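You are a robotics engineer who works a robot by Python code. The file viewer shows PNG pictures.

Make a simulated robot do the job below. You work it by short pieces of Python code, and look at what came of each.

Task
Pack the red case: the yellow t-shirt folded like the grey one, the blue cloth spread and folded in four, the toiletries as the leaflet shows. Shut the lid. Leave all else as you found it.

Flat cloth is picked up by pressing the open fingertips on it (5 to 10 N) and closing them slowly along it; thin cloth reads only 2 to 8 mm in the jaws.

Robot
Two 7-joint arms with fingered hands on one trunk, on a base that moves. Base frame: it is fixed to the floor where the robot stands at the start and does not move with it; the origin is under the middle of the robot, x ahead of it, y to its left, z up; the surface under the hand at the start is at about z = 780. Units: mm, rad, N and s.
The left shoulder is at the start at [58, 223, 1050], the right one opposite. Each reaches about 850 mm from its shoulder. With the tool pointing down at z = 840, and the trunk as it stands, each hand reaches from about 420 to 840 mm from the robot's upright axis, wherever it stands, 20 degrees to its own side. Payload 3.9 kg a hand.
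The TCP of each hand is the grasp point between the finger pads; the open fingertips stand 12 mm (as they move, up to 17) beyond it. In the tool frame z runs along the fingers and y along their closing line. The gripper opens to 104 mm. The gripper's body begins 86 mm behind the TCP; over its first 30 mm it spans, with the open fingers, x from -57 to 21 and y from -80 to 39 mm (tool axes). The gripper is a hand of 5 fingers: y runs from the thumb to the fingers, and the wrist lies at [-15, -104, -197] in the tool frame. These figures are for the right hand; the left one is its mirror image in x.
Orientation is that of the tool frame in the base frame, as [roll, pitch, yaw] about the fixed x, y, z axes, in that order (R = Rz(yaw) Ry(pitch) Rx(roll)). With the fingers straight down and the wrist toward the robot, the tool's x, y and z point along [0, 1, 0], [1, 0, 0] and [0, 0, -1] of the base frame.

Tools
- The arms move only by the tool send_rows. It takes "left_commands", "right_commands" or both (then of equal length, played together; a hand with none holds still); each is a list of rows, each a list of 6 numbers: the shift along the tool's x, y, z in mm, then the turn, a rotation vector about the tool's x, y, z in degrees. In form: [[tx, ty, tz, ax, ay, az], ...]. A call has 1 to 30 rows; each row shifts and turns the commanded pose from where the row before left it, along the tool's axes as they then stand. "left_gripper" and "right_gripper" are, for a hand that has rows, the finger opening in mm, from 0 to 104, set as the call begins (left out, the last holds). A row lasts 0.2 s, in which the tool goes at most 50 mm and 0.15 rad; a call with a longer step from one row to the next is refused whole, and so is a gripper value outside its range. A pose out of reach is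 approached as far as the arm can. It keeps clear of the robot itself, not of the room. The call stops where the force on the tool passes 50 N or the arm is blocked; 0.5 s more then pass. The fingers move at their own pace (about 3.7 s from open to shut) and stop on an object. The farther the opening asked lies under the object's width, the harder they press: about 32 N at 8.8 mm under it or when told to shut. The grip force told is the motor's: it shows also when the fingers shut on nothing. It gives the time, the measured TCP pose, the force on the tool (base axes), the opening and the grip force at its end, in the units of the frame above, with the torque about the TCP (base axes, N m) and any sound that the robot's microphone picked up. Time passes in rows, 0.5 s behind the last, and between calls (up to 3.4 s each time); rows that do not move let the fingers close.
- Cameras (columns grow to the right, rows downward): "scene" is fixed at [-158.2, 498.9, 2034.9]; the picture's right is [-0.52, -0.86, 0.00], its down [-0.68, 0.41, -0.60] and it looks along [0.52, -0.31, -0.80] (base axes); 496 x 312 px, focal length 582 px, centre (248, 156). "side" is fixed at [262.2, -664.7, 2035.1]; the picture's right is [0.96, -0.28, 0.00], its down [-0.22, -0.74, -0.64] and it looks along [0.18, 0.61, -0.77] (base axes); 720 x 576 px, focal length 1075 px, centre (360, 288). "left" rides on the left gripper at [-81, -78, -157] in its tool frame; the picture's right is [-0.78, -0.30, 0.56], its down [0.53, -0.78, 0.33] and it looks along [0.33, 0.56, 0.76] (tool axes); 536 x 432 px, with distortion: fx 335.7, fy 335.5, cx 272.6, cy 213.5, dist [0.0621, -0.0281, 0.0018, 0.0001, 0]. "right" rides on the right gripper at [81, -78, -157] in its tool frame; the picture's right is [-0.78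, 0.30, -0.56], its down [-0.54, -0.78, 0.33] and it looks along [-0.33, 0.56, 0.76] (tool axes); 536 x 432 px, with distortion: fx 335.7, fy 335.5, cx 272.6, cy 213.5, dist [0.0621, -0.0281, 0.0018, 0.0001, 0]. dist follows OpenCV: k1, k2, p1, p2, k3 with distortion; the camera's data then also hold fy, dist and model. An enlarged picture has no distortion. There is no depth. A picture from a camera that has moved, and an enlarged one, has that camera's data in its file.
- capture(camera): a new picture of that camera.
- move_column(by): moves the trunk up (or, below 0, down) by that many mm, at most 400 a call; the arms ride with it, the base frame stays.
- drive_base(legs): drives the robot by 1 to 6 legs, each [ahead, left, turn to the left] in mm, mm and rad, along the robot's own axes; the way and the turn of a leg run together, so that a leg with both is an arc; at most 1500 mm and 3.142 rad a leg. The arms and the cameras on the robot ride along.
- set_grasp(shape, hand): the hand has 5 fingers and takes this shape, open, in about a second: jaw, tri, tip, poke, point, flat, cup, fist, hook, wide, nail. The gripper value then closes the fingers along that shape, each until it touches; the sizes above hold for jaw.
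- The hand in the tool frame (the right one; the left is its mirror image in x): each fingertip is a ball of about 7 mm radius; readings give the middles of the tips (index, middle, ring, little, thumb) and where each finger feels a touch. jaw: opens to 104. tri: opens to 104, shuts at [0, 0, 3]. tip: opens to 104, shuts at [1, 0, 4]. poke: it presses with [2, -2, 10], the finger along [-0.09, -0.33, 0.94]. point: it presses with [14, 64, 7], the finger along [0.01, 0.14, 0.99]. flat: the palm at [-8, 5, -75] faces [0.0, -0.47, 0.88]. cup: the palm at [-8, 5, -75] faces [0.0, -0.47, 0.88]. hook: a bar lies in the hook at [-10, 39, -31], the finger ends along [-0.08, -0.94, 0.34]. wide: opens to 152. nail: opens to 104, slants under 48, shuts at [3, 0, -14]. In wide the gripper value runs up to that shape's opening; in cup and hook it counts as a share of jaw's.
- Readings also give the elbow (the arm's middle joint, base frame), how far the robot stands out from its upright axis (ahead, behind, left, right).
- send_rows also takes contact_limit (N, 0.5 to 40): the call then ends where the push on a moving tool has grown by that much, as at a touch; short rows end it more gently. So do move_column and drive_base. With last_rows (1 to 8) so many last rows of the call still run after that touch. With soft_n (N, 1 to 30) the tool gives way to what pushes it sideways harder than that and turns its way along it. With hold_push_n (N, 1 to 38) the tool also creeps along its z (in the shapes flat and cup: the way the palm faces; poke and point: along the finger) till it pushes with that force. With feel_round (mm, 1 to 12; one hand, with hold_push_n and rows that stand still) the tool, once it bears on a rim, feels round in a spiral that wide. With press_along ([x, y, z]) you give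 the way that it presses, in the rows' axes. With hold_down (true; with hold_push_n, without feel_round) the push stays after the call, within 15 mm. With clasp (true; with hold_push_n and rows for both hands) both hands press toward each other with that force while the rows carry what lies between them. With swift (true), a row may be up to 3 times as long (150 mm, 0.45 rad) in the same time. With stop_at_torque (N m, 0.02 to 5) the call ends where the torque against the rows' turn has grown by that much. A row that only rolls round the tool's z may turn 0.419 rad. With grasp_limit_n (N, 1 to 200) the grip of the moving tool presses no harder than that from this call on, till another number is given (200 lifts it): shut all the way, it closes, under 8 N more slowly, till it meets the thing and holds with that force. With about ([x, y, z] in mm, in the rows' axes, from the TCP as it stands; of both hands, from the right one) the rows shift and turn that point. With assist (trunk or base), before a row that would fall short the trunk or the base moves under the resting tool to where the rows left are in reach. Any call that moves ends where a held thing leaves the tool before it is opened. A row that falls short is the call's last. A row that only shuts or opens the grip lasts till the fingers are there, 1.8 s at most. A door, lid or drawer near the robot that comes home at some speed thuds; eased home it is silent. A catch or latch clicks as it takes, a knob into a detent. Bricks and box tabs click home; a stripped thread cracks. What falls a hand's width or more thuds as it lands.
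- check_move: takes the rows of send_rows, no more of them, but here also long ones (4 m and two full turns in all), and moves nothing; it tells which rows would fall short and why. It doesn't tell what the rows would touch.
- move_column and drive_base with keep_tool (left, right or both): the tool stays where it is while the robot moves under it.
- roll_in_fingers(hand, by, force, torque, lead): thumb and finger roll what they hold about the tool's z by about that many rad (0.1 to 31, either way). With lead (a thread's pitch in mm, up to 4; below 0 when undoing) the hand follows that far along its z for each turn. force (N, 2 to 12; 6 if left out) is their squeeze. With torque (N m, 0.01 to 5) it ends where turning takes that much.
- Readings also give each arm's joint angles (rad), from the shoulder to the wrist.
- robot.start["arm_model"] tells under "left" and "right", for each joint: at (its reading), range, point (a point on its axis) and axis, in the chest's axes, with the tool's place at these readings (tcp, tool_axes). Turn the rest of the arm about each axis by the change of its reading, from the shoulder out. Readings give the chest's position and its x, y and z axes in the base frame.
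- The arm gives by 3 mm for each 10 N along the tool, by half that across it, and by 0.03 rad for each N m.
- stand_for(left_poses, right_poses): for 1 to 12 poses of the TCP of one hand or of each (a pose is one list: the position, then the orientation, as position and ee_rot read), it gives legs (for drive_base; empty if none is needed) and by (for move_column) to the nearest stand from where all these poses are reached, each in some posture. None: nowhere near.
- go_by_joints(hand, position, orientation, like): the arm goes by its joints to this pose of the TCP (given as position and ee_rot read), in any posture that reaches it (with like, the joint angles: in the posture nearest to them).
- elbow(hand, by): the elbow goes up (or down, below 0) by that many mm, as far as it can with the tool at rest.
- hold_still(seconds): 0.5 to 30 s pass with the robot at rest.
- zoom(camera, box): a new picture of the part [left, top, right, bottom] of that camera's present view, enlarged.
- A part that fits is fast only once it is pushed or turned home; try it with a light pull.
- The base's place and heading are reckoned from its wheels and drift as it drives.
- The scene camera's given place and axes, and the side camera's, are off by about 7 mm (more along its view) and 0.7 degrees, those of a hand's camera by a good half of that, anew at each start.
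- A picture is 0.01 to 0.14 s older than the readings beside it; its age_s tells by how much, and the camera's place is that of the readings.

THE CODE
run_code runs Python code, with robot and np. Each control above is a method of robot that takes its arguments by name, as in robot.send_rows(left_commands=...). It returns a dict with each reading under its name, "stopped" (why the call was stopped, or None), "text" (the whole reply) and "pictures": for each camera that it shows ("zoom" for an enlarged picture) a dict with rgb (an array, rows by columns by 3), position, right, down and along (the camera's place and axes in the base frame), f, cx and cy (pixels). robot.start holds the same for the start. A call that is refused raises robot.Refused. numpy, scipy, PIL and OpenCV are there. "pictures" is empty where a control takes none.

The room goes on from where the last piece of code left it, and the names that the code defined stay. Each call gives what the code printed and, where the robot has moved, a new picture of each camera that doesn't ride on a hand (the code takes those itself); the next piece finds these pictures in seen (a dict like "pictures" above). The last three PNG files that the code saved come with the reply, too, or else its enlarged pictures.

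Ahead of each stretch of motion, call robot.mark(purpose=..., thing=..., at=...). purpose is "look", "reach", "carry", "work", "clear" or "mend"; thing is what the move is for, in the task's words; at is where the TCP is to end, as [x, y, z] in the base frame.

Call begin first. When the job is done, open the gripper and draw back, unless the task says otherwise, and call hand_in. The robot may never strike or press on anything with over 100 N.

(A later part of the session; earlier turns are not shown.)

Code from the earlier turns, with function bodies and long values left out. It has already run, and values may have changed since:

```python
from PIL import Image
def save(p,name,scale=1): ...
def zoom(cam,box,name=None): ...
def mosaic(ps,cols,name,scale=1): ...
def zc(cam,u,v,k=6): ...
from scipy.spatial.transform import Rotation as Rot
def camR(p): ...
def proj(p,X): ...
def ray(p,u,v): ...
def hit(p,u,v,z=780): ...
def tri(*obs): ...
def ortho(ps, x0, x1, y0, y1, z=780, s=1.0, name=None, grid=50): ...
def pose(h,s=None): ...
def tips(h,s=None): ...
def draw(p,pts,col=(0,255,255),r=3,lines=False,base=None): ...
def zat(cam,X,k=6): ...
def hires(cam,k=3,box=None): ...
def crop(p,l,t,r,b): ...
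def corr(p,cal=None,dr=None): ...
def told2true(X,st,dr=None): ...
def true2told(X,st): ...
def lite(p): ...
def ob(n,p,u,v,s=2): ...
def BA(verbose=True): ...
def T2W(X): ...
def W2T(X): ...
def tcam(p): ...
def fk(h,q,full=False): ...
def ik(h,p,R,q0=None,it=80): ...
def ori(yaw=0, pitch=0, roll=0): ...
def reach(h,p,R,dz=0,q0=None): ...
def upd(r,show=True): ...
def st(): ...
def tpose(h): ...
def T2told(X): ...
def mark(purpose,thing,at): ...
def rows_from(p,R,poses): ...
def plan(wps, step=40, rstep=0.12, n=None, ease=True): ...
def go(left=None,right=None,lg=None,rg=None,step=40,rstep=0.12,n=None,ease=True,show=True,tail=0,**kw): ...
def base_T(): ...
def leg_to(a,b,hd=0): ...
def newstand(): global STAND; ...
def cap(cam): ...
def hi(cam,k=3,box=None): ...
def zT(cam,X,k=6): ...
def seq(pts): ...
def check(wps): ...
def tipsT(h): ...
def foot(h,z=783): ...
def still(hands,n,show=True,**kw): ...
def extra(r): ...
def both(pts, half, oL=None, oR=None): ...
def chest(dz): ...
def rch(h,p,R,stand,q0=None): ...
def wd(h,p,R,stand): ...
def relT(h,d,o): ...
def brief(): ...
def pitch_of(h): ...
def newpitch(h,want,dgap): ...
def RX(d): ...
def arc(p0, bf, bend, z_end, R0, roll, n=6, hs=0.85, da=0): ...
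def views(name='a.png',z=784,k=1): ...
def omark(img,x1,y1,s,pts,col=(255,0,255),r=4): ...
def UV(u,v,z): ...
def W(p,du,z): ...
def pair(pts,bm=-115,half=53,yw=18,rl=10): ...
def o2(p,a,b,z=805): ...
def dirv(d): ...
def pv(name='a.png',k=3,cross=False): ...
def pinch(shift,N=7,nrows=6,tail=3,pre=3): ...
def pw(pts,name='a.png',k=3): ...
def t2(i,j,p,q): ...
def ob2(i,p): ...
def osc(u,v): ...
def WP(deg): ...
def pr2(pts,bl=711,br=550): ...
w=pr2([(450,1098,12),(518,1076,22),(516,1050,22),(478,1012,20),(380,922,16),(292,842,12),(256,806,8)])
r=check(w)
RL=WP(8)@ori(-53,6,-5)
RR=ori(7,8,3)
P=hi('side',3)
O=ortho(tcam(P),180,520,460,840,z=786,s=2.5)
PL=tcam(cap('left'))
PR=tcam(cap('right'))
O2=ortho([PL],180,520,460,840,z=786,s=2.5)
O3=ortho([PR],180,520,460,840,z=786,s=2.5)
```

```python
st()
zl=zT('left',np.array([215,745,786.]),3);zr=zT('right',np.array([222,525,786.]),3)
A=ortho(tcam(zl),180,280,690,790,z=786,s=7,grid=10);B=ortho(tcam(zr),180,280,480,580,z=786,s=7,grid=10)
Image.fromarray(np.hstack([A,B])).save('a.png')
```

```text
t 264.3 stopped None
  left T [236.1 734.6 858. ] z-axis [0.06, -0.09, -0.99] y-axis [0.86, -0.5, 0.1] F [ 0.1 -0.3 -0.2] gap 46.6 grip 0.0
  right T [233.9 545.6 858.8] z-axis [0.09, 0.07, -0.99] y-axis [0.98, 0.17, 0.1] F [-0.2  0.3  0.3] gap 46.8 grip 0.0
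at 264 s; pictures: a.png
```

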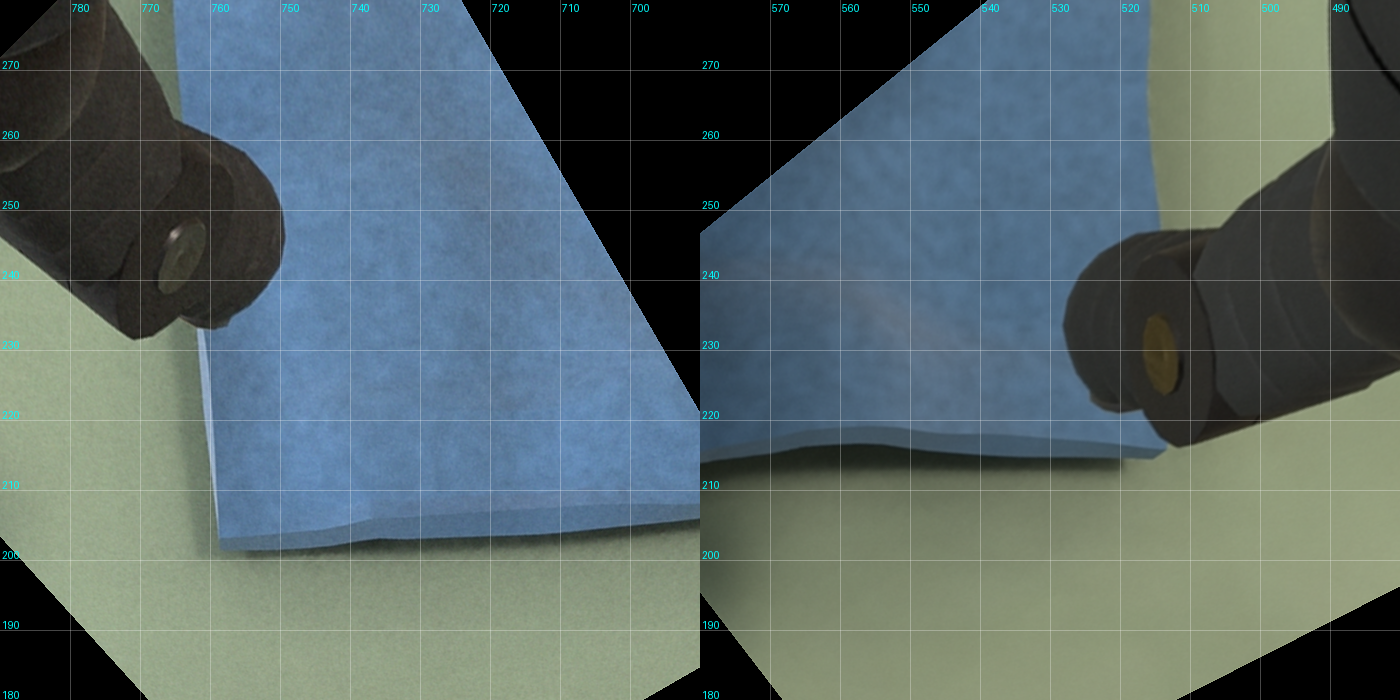

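```python
D_=np.array([202.5,758.7,0]);C_=np.array([215,515,0])
pl=D_+15*dirv(-42)+31*dirv(-41);pr=C_+15*dirv(48)+31*dirv(45)
wl=seq([(pl+[0,0,828],(-41,3,0)),(pl+[0,0,798],(-41,3,0))]);wr=seq([(pr+[0,0,828],(45,3,1)),(pr+[0,0,798],(45,3,1))])
r=check({'left':wl+seq([((330,715,880),(-28,-5,-6)),((405,722,812),(-10,-22,-8))]),'right':wr+seq([((338,565,880),(32,-5,6)),((413,570,812),(16,-22,8))])})
if 'every row' in r['text']:
    mark('reach','blue cloth near corners',(258,637,795))
    go(left=wl,right=wr,step=16)
    r=pinch({'left':20*dirv(-41),'right':20*dirv(45)},N=8,nrows=7,tail=3)
    brief()
    pv(cross=True,k=2.5)
```

```text
every row is in reach
t 266.7 stopped None
  left T [237.1 727.8 798. ] z-axis [0.04, -0.04, -1.0] y-axis [0.76, -0.65, 0.06] F [ 0.3 -0.1  0. ] gap 46.6 grip 0.0
  right T [247.4 547.  797.5] z-axis [0.03, 0.05, -1.0] y-axis [0.7, 0.71, 0.06] F [-0.1  0.2  0.7] gap 46.6 grip 0.0
  rows 10 err {'left': [0.1, -0.5, -0.0], 'right': [0.4, -1.0, -0.5]}
t 270.4 stopped None
  left T [253.  714.  794.6] z-axis [0.04, -0.04, -1.0] y-axis [0.76, -0.65, 0.06] F [-0.1 -0.4  5.6] gap 0.0 grip 31.8
  right T [261.6 563.6 795.2] z-axis [0.03, 0.05, -1.0] y-axis [0.7, 0.71, 0.06] F [-1.   0.6  8.2] gap 0.0 grip 32.3
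  left tq [0.01, 0.04, -0.02] tips [[251.7, 706.8, 790.2], [263.6, 718.8, 791.0], [271.5, 734.9, 793.5], [243.7, 722.4, 790.9]]
  right tq [-0.07, -0.01, 0.0] tips [[260.1, 572.0, 790.9], [271.6, 558.7, 791.0], [280.6, 543.6, 794.7], [254.6, 557.0, 791.2]]
at 271 s; pictures: scene, side, a.png
```

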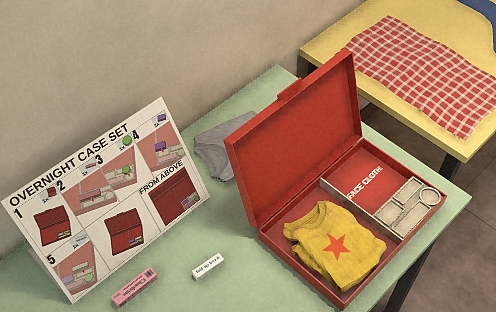

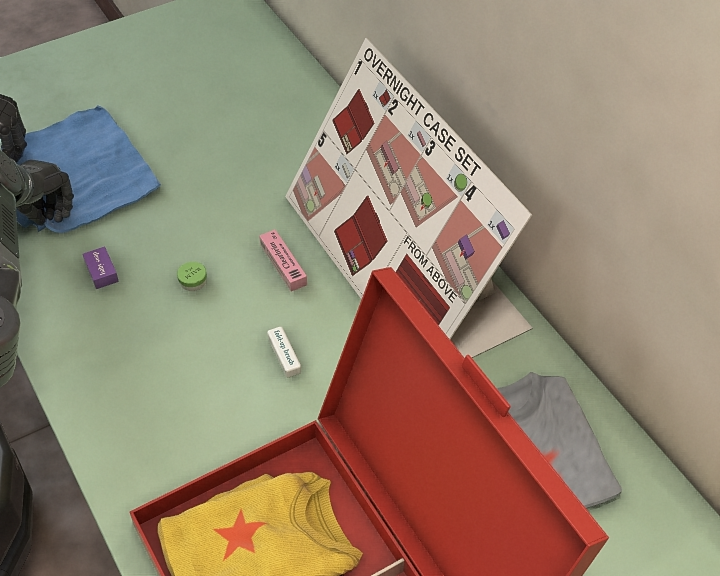

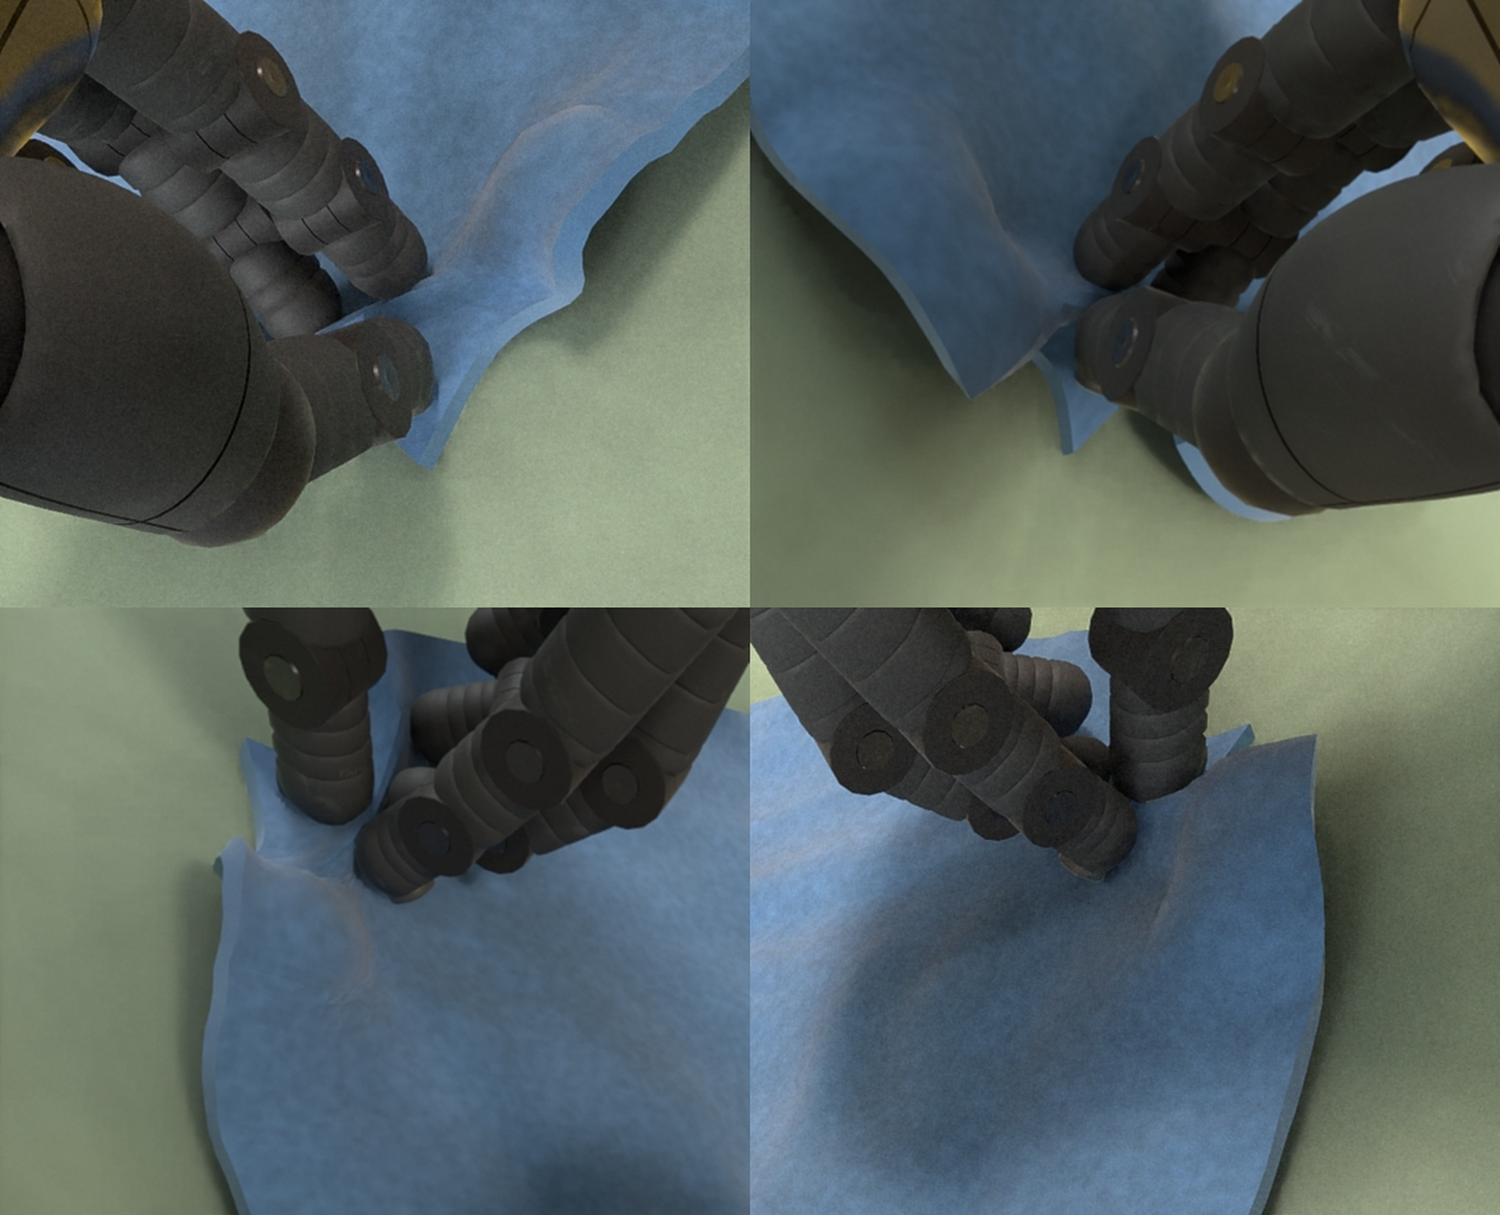

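```python
mark('work','blue cloth: first fold',(410,646,812))
go(left=seq([((262,714.5,832),(-39,2,-1))]),right=seq([((270.5,564.5,832),(43,2,2))]),step=12)
pv(cross=True,k=2)
```

```text
t 272.5 stopped None
  left T [262.  714.6 827.9] z-axis [0.01, -0.04, -1.0] y-axis [0.78, -0.63, 0.03] F [ 0.3 -0.3 -0.4] gap 0.0 grip 31.9
  right T [270.6 563.7 827.7] z-axis [-0.0, 0.04, -1.0] y-axis [0.73, 0.68, 0.03] F [-0.4  0.   0.1] gap 0.0 grip 32.0
  rows 6 err {'left': [-0.0, 0.1, -4.1], 'right': [0.1, -0.8, -4.3]}
at 272 s; pictures: scene, side, a.png
```

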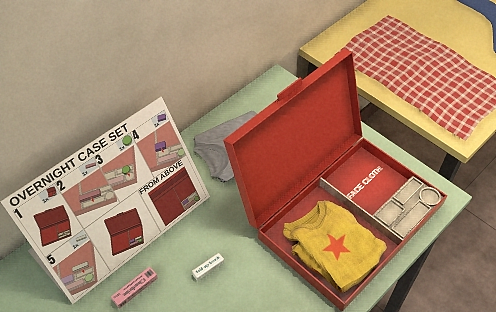

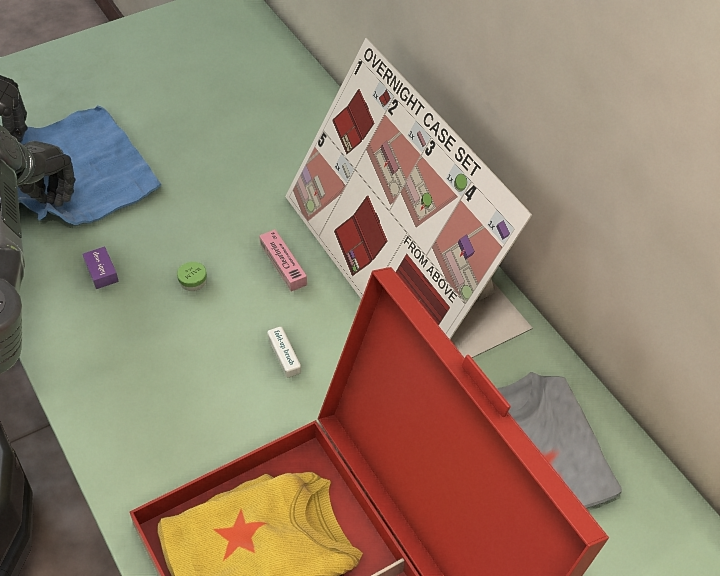

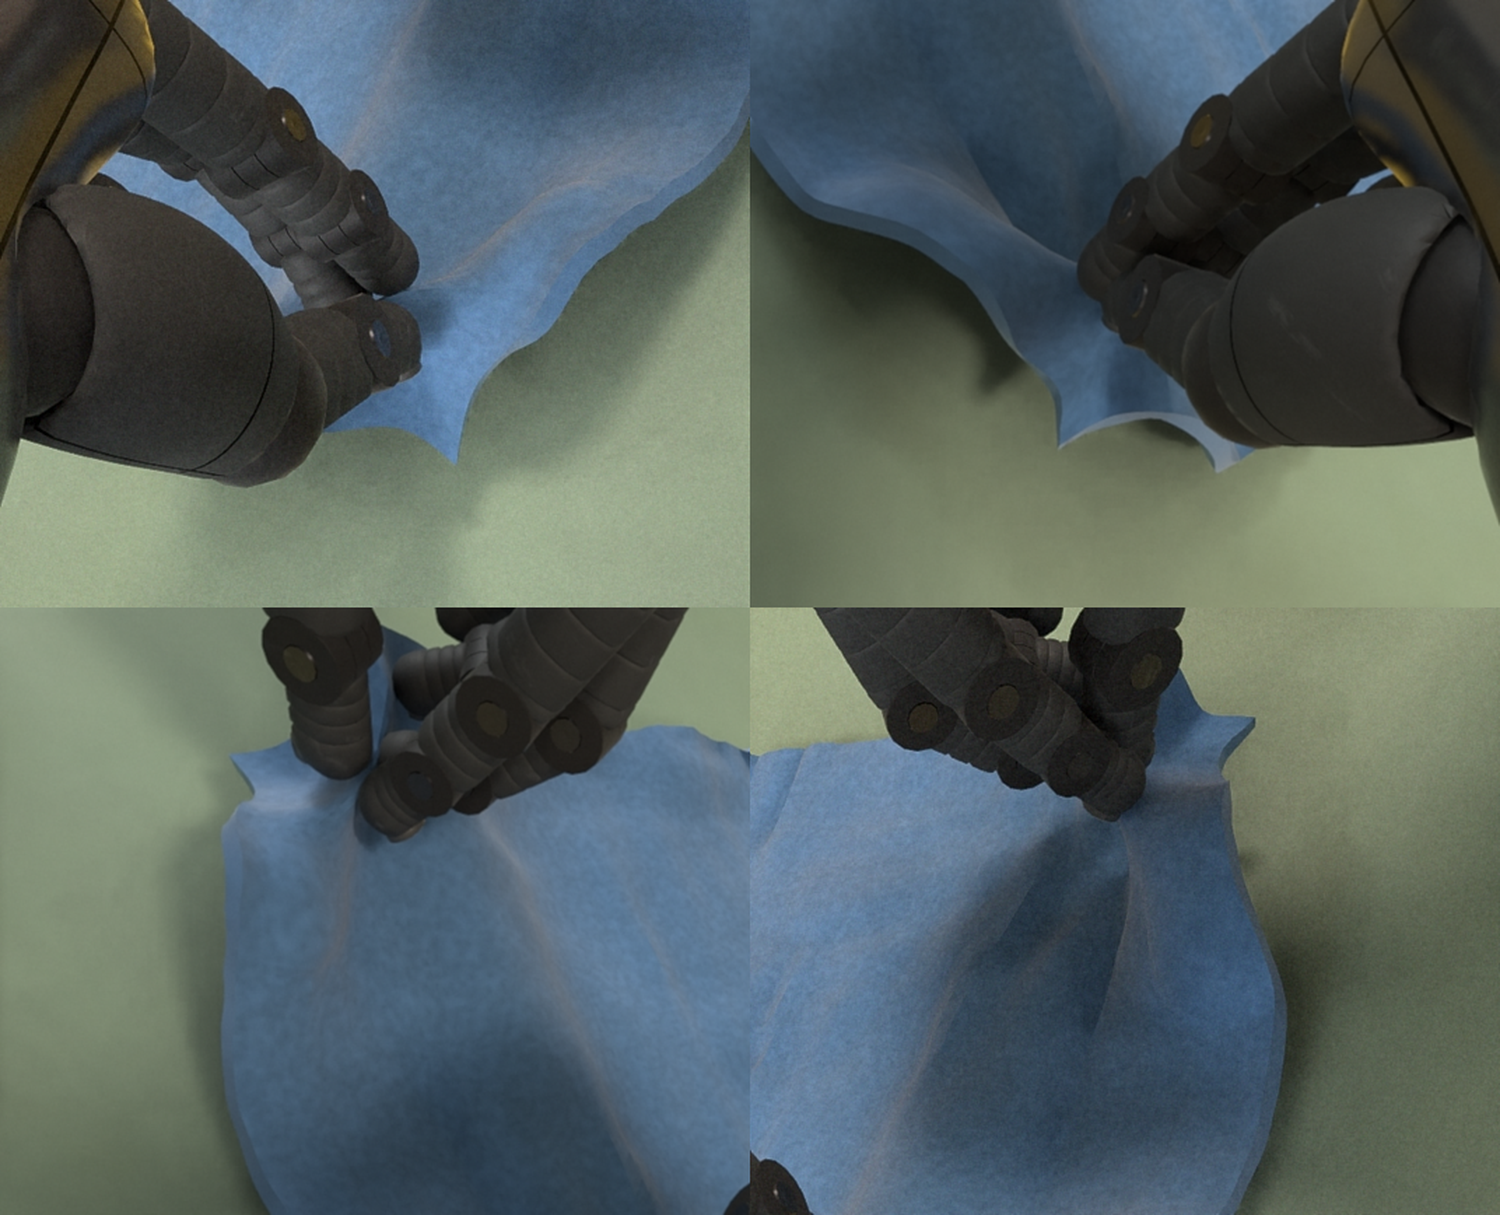

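```python
def fold1(pts,dl=0,dr=0):
    # a of the left hand, z, world pitch, yaw
    return dict(left=[(np.array([a+dl,714.5+(a-262)*0.052,z]),WP(pt)@ori(-yw+3,2,-2)) for a,z,pt,yw in pts],
                right=[(np.array([a+8.5+dr,564.5+(a-262)*0.052,z]),WP(pt)@ori(yw+3,2,2)) for a,z,pt,yw in pts])
w=fold1([(292,858,-8,40),(335,876,-18,38),(372,866,-27,36)])
check(fold1([(292,858,-8,40),(335,876,-18,38),(372,866,-27,36),(402,818,-36,34)]))
go(**w,step=14)
views('a.png')
z3=zT('side',np.array([380,640,810]),3.5);save(z3,'b.png',1.6)
```

```text
right hand would fall short: row 4 (row 4: joint 7 at its end (1 is at the shoulder); short by 54.0 mm and 0.157 rad; another posture of the arm reaches the last pose; with assist the robot looks for a place from which the rows are in reach)
t 275.3 stopped None
  left T [371.6 720.6 865.6] z-axis [-0.44, -0.04, -0.89] y-axis [0.76, -0.55, -0.35] F [ 0.2 -0.5 -0.2] gap 0.0 grip 32.1
  right T [380.4 569.8 865.1] z-axis [-0.45, 0.05, -0.89] y-axis [0.71, 0.63, -0.32] F [-0.2  0.2  0.1] gap 0.0 grip 31.8
  rows 12 err {'left': [-0.4, 0.4, -0.4], 'right': [-0.1, -0.4, -0.9]}
at 275 s; pictures: scene, side, a.png, b.png
```

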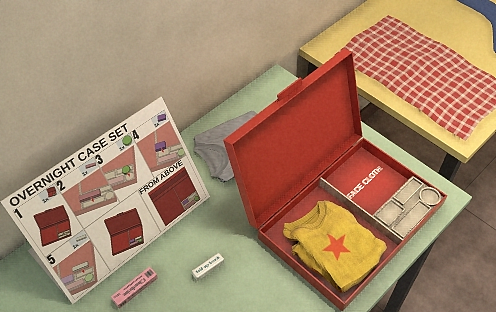

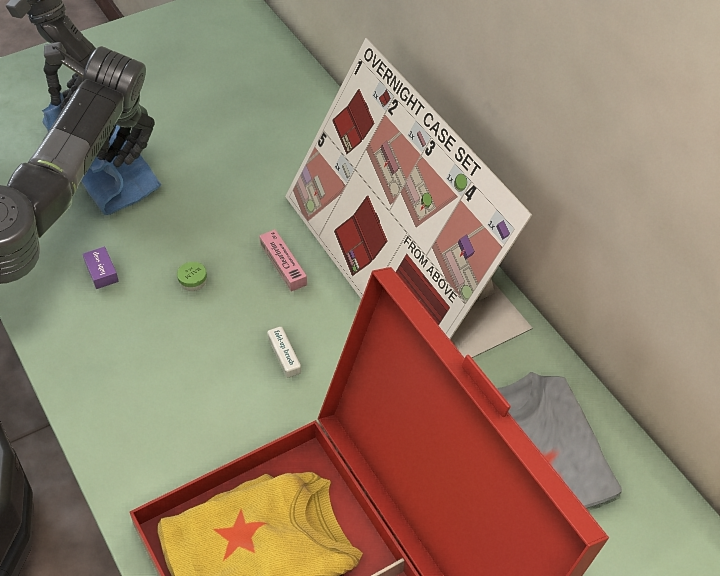

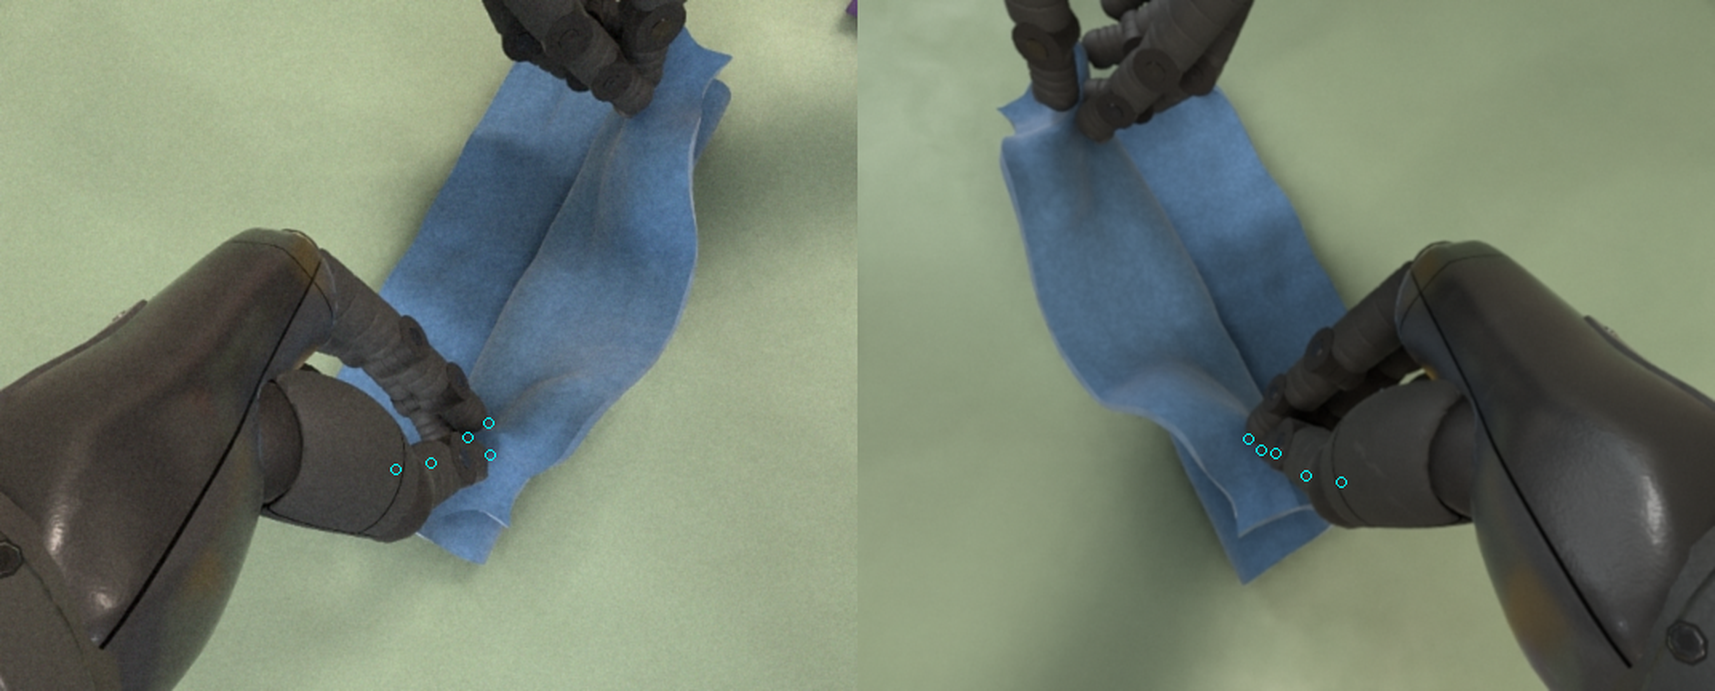

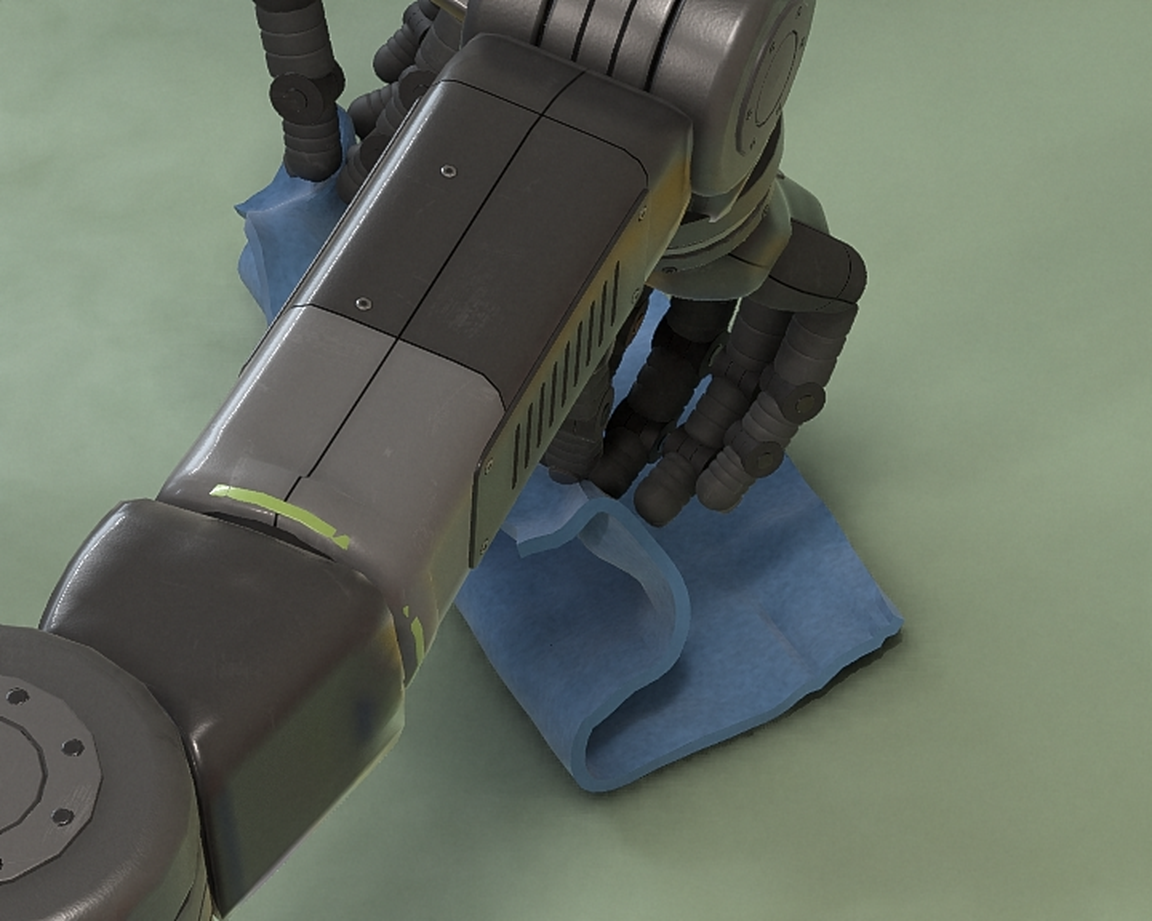

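```python
def fold1(pts,bl=720,br=570):
    return dict(left=[(np.array([a,bl,z]),WP(pt)@ori(-yw,2,-2)) for a,z,pt,yw in pts],
                right=[(np.array([a+dr,br,z]),WP(pt)@ori(yw,2,2)) for (a,z,pt,yw),dr in zip(pts,[6,2]+[0]*20)])
w=fold1([(352,935,-14,34),(312,1006,-4,32),(306,1016,0,32),(322,992,0,32),(385,930,0,30),(462,856,0,27)])
r=check(w)
if 'every row' in r['text']:
    mark('work','blue cloth: first fold',(462,645,856))
    go(**w,step=18)
    views('a.png')
    z3=zT('side',np.array([400,640,810]),3.5);save(z3,'b.png',1.6)
    PL=tcam(cap('left'));PR=tcam(cap('right'))
    O2=ortho([PL],250,520,480,820,z=786,s=2.5);O3=ortho([PR],250,520,480,820,z=786,s=2.5)
    Image.fromarray(np.hstack([O2,O3])).save('c.png')
```

```text
every row is in reach
t 280.7 stopped None
  left T [462.7 720.1 855.9] z-axis [0.01, -0.05, -1.0] y-axis [0.89, -0.45, 0.03] F [ 0.3 -0.2 -0.4] gap 0.0 grip 31.7
  right T [462.3 570.  855.6] z-axis [0.01, 0.05, -1.0] y-axis [0.89, 0.45, 0.03] F [-0.5 -0.1  0.2] gap 0.0 grip 31.8
  rows 24 err {'left': [0.7, 0.1, -0.1], 'right': [0.3, -0.0, -0.4]}
at 281 s; pictures: scene, side, a.png, b.png, c.png
```

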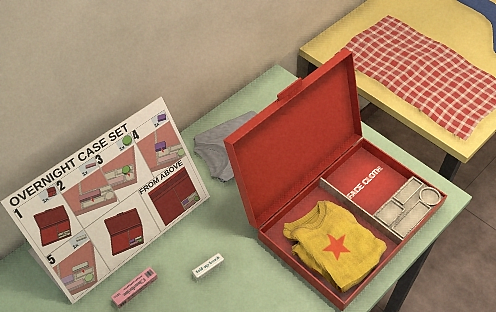

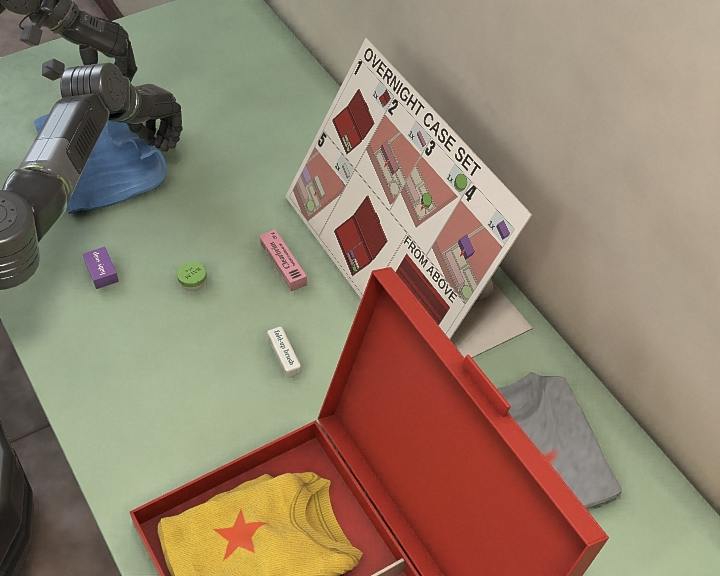

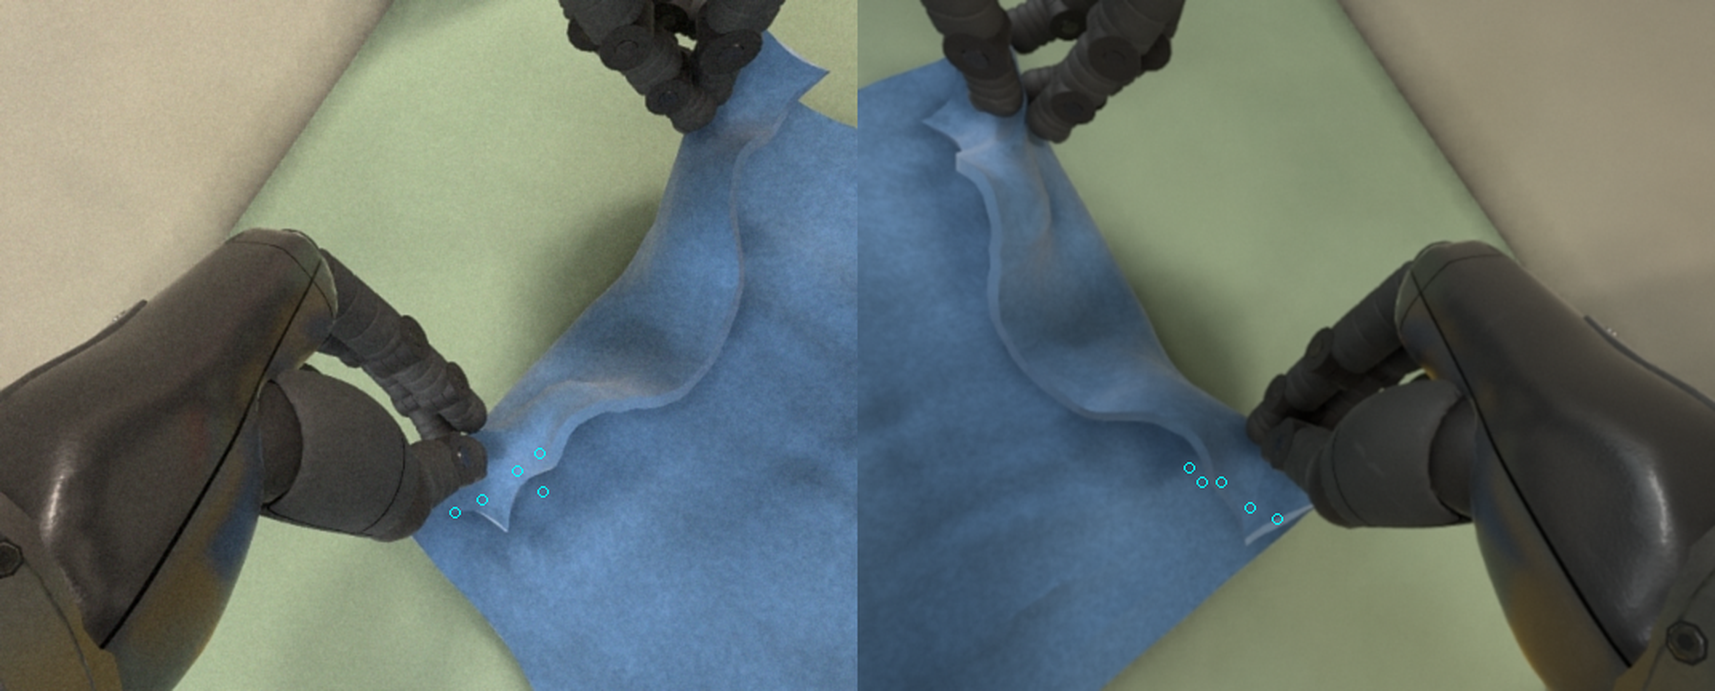

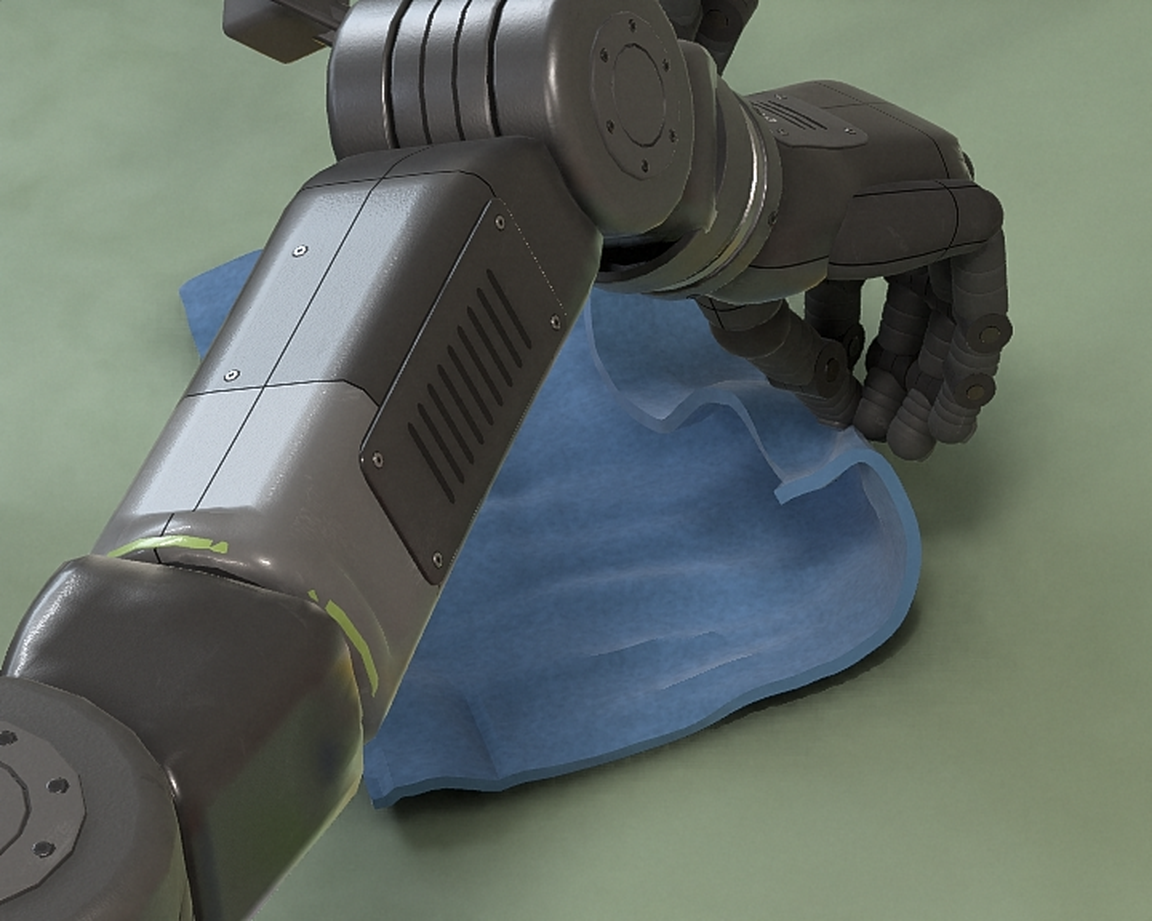

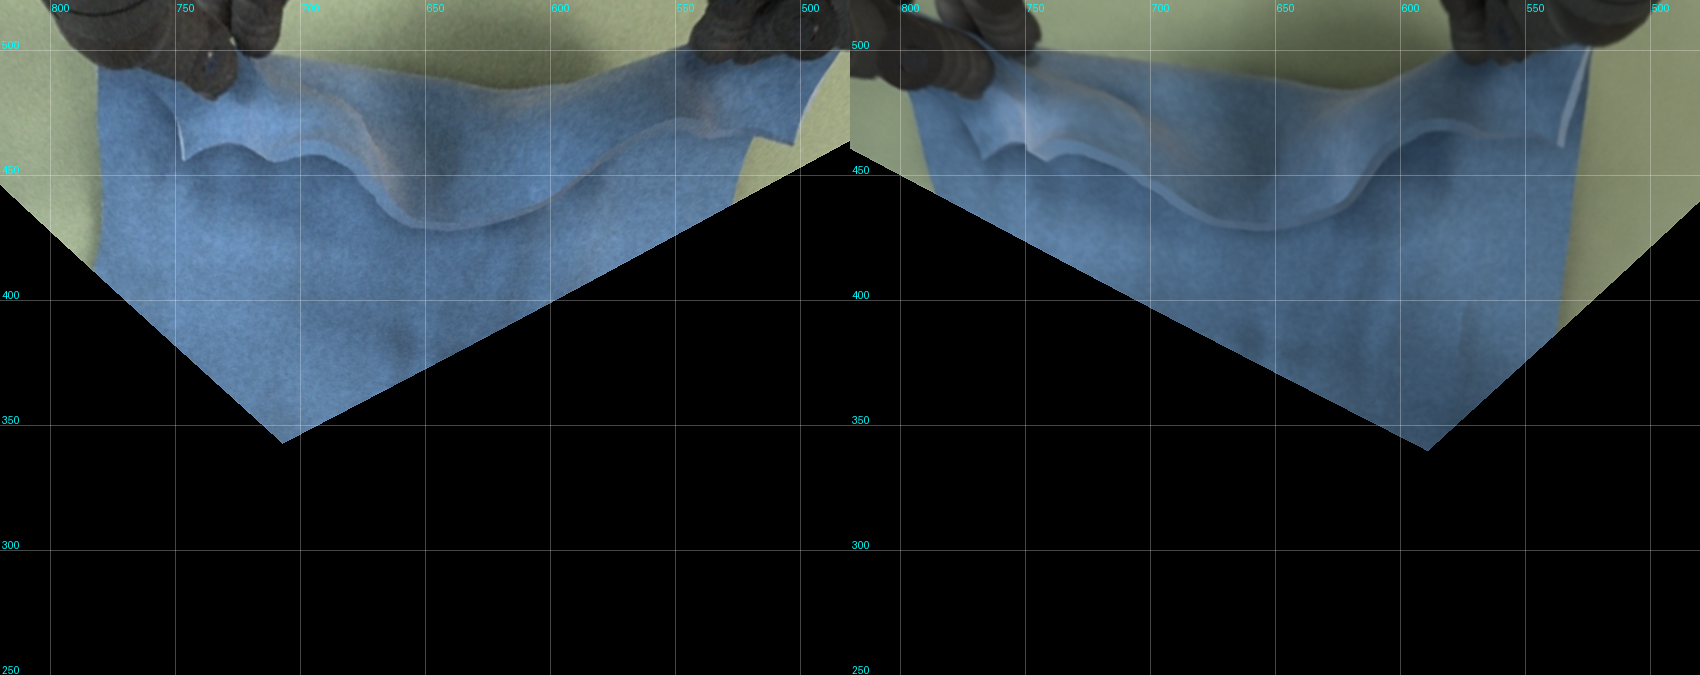

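```python
p=tcam(z3)
print('B',[hit(p,377/1.6,803/1.6,z).round(0).tolist() for z in(783,790,797)],'A',[hit(p,180/1.6,290/1.6,z).round(0).tolist() for z in(786,792)])
print('edge R',[hit(p,u/1.6,v/1.6,783).round(0).tolist() for u,v in((500,787),(700,725),(820,682))])
w=dict(left=[(np.array([425,720,850.]),WP(0)@ori(-31,2,-2)),(np.array([378,720,832.]),WP(2)@ori(-37,2,-2))],
       right=[(np.array([425,570,850.]),WP(0)@ori(31,2,2)),(np.array([378,570,832.]),WP(2)@ori(37,2,2))])
go(**w,step=14)
views('a.png')
z3=zT('side',np.array([380,640,810]),3.5);save(z3,'b.png',1.6)
PL=tcam(cap('left'));PR=tcam(cap('right'))
O2=ortho([PL],250,520,480,820,z=786,s=2.5);O3=ortho([PR],250,520,480,820,z=786,s=2.5)
Image.fromarray(np.hstack([O2,O3])).save('c.png')
```

```text
B [[304.0, 563.0, 783.0], [303.0, 556.0, 790.0], [302.0, 549.0, 797.0]] A [[328.0, 801.0, 786.0], [327.0, 793.0, 792.0]]
edge R [[337.0, 552.0, 783.0], [396.0, 546.0, 783.0], [434.0, 545.0, 783.0]]
t 282.9 stopped None
  left T [377.  719.5 832.3] z-axis [0.04, -0.05, -1.0] y-axis [0.8, -0.6, 0.06] F [ 0.3 -0.2 -0.3] gap 0.0 grip 32.1
  right T [377.3 569.3 832.3] z-axis [0.03, 0.05, -1.0] y-axis [0.8, 0.6, 0.06] F [-0.1  0.2  0.5] gap 0.0 grip 31.7
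  rows 9 err {'left': [-1.0, -0.5, 0.3], 'right': [-0.7, -0.7, 0.3]}
at 283 s; pictures: scene, side, a.png, b.png, c.png
```

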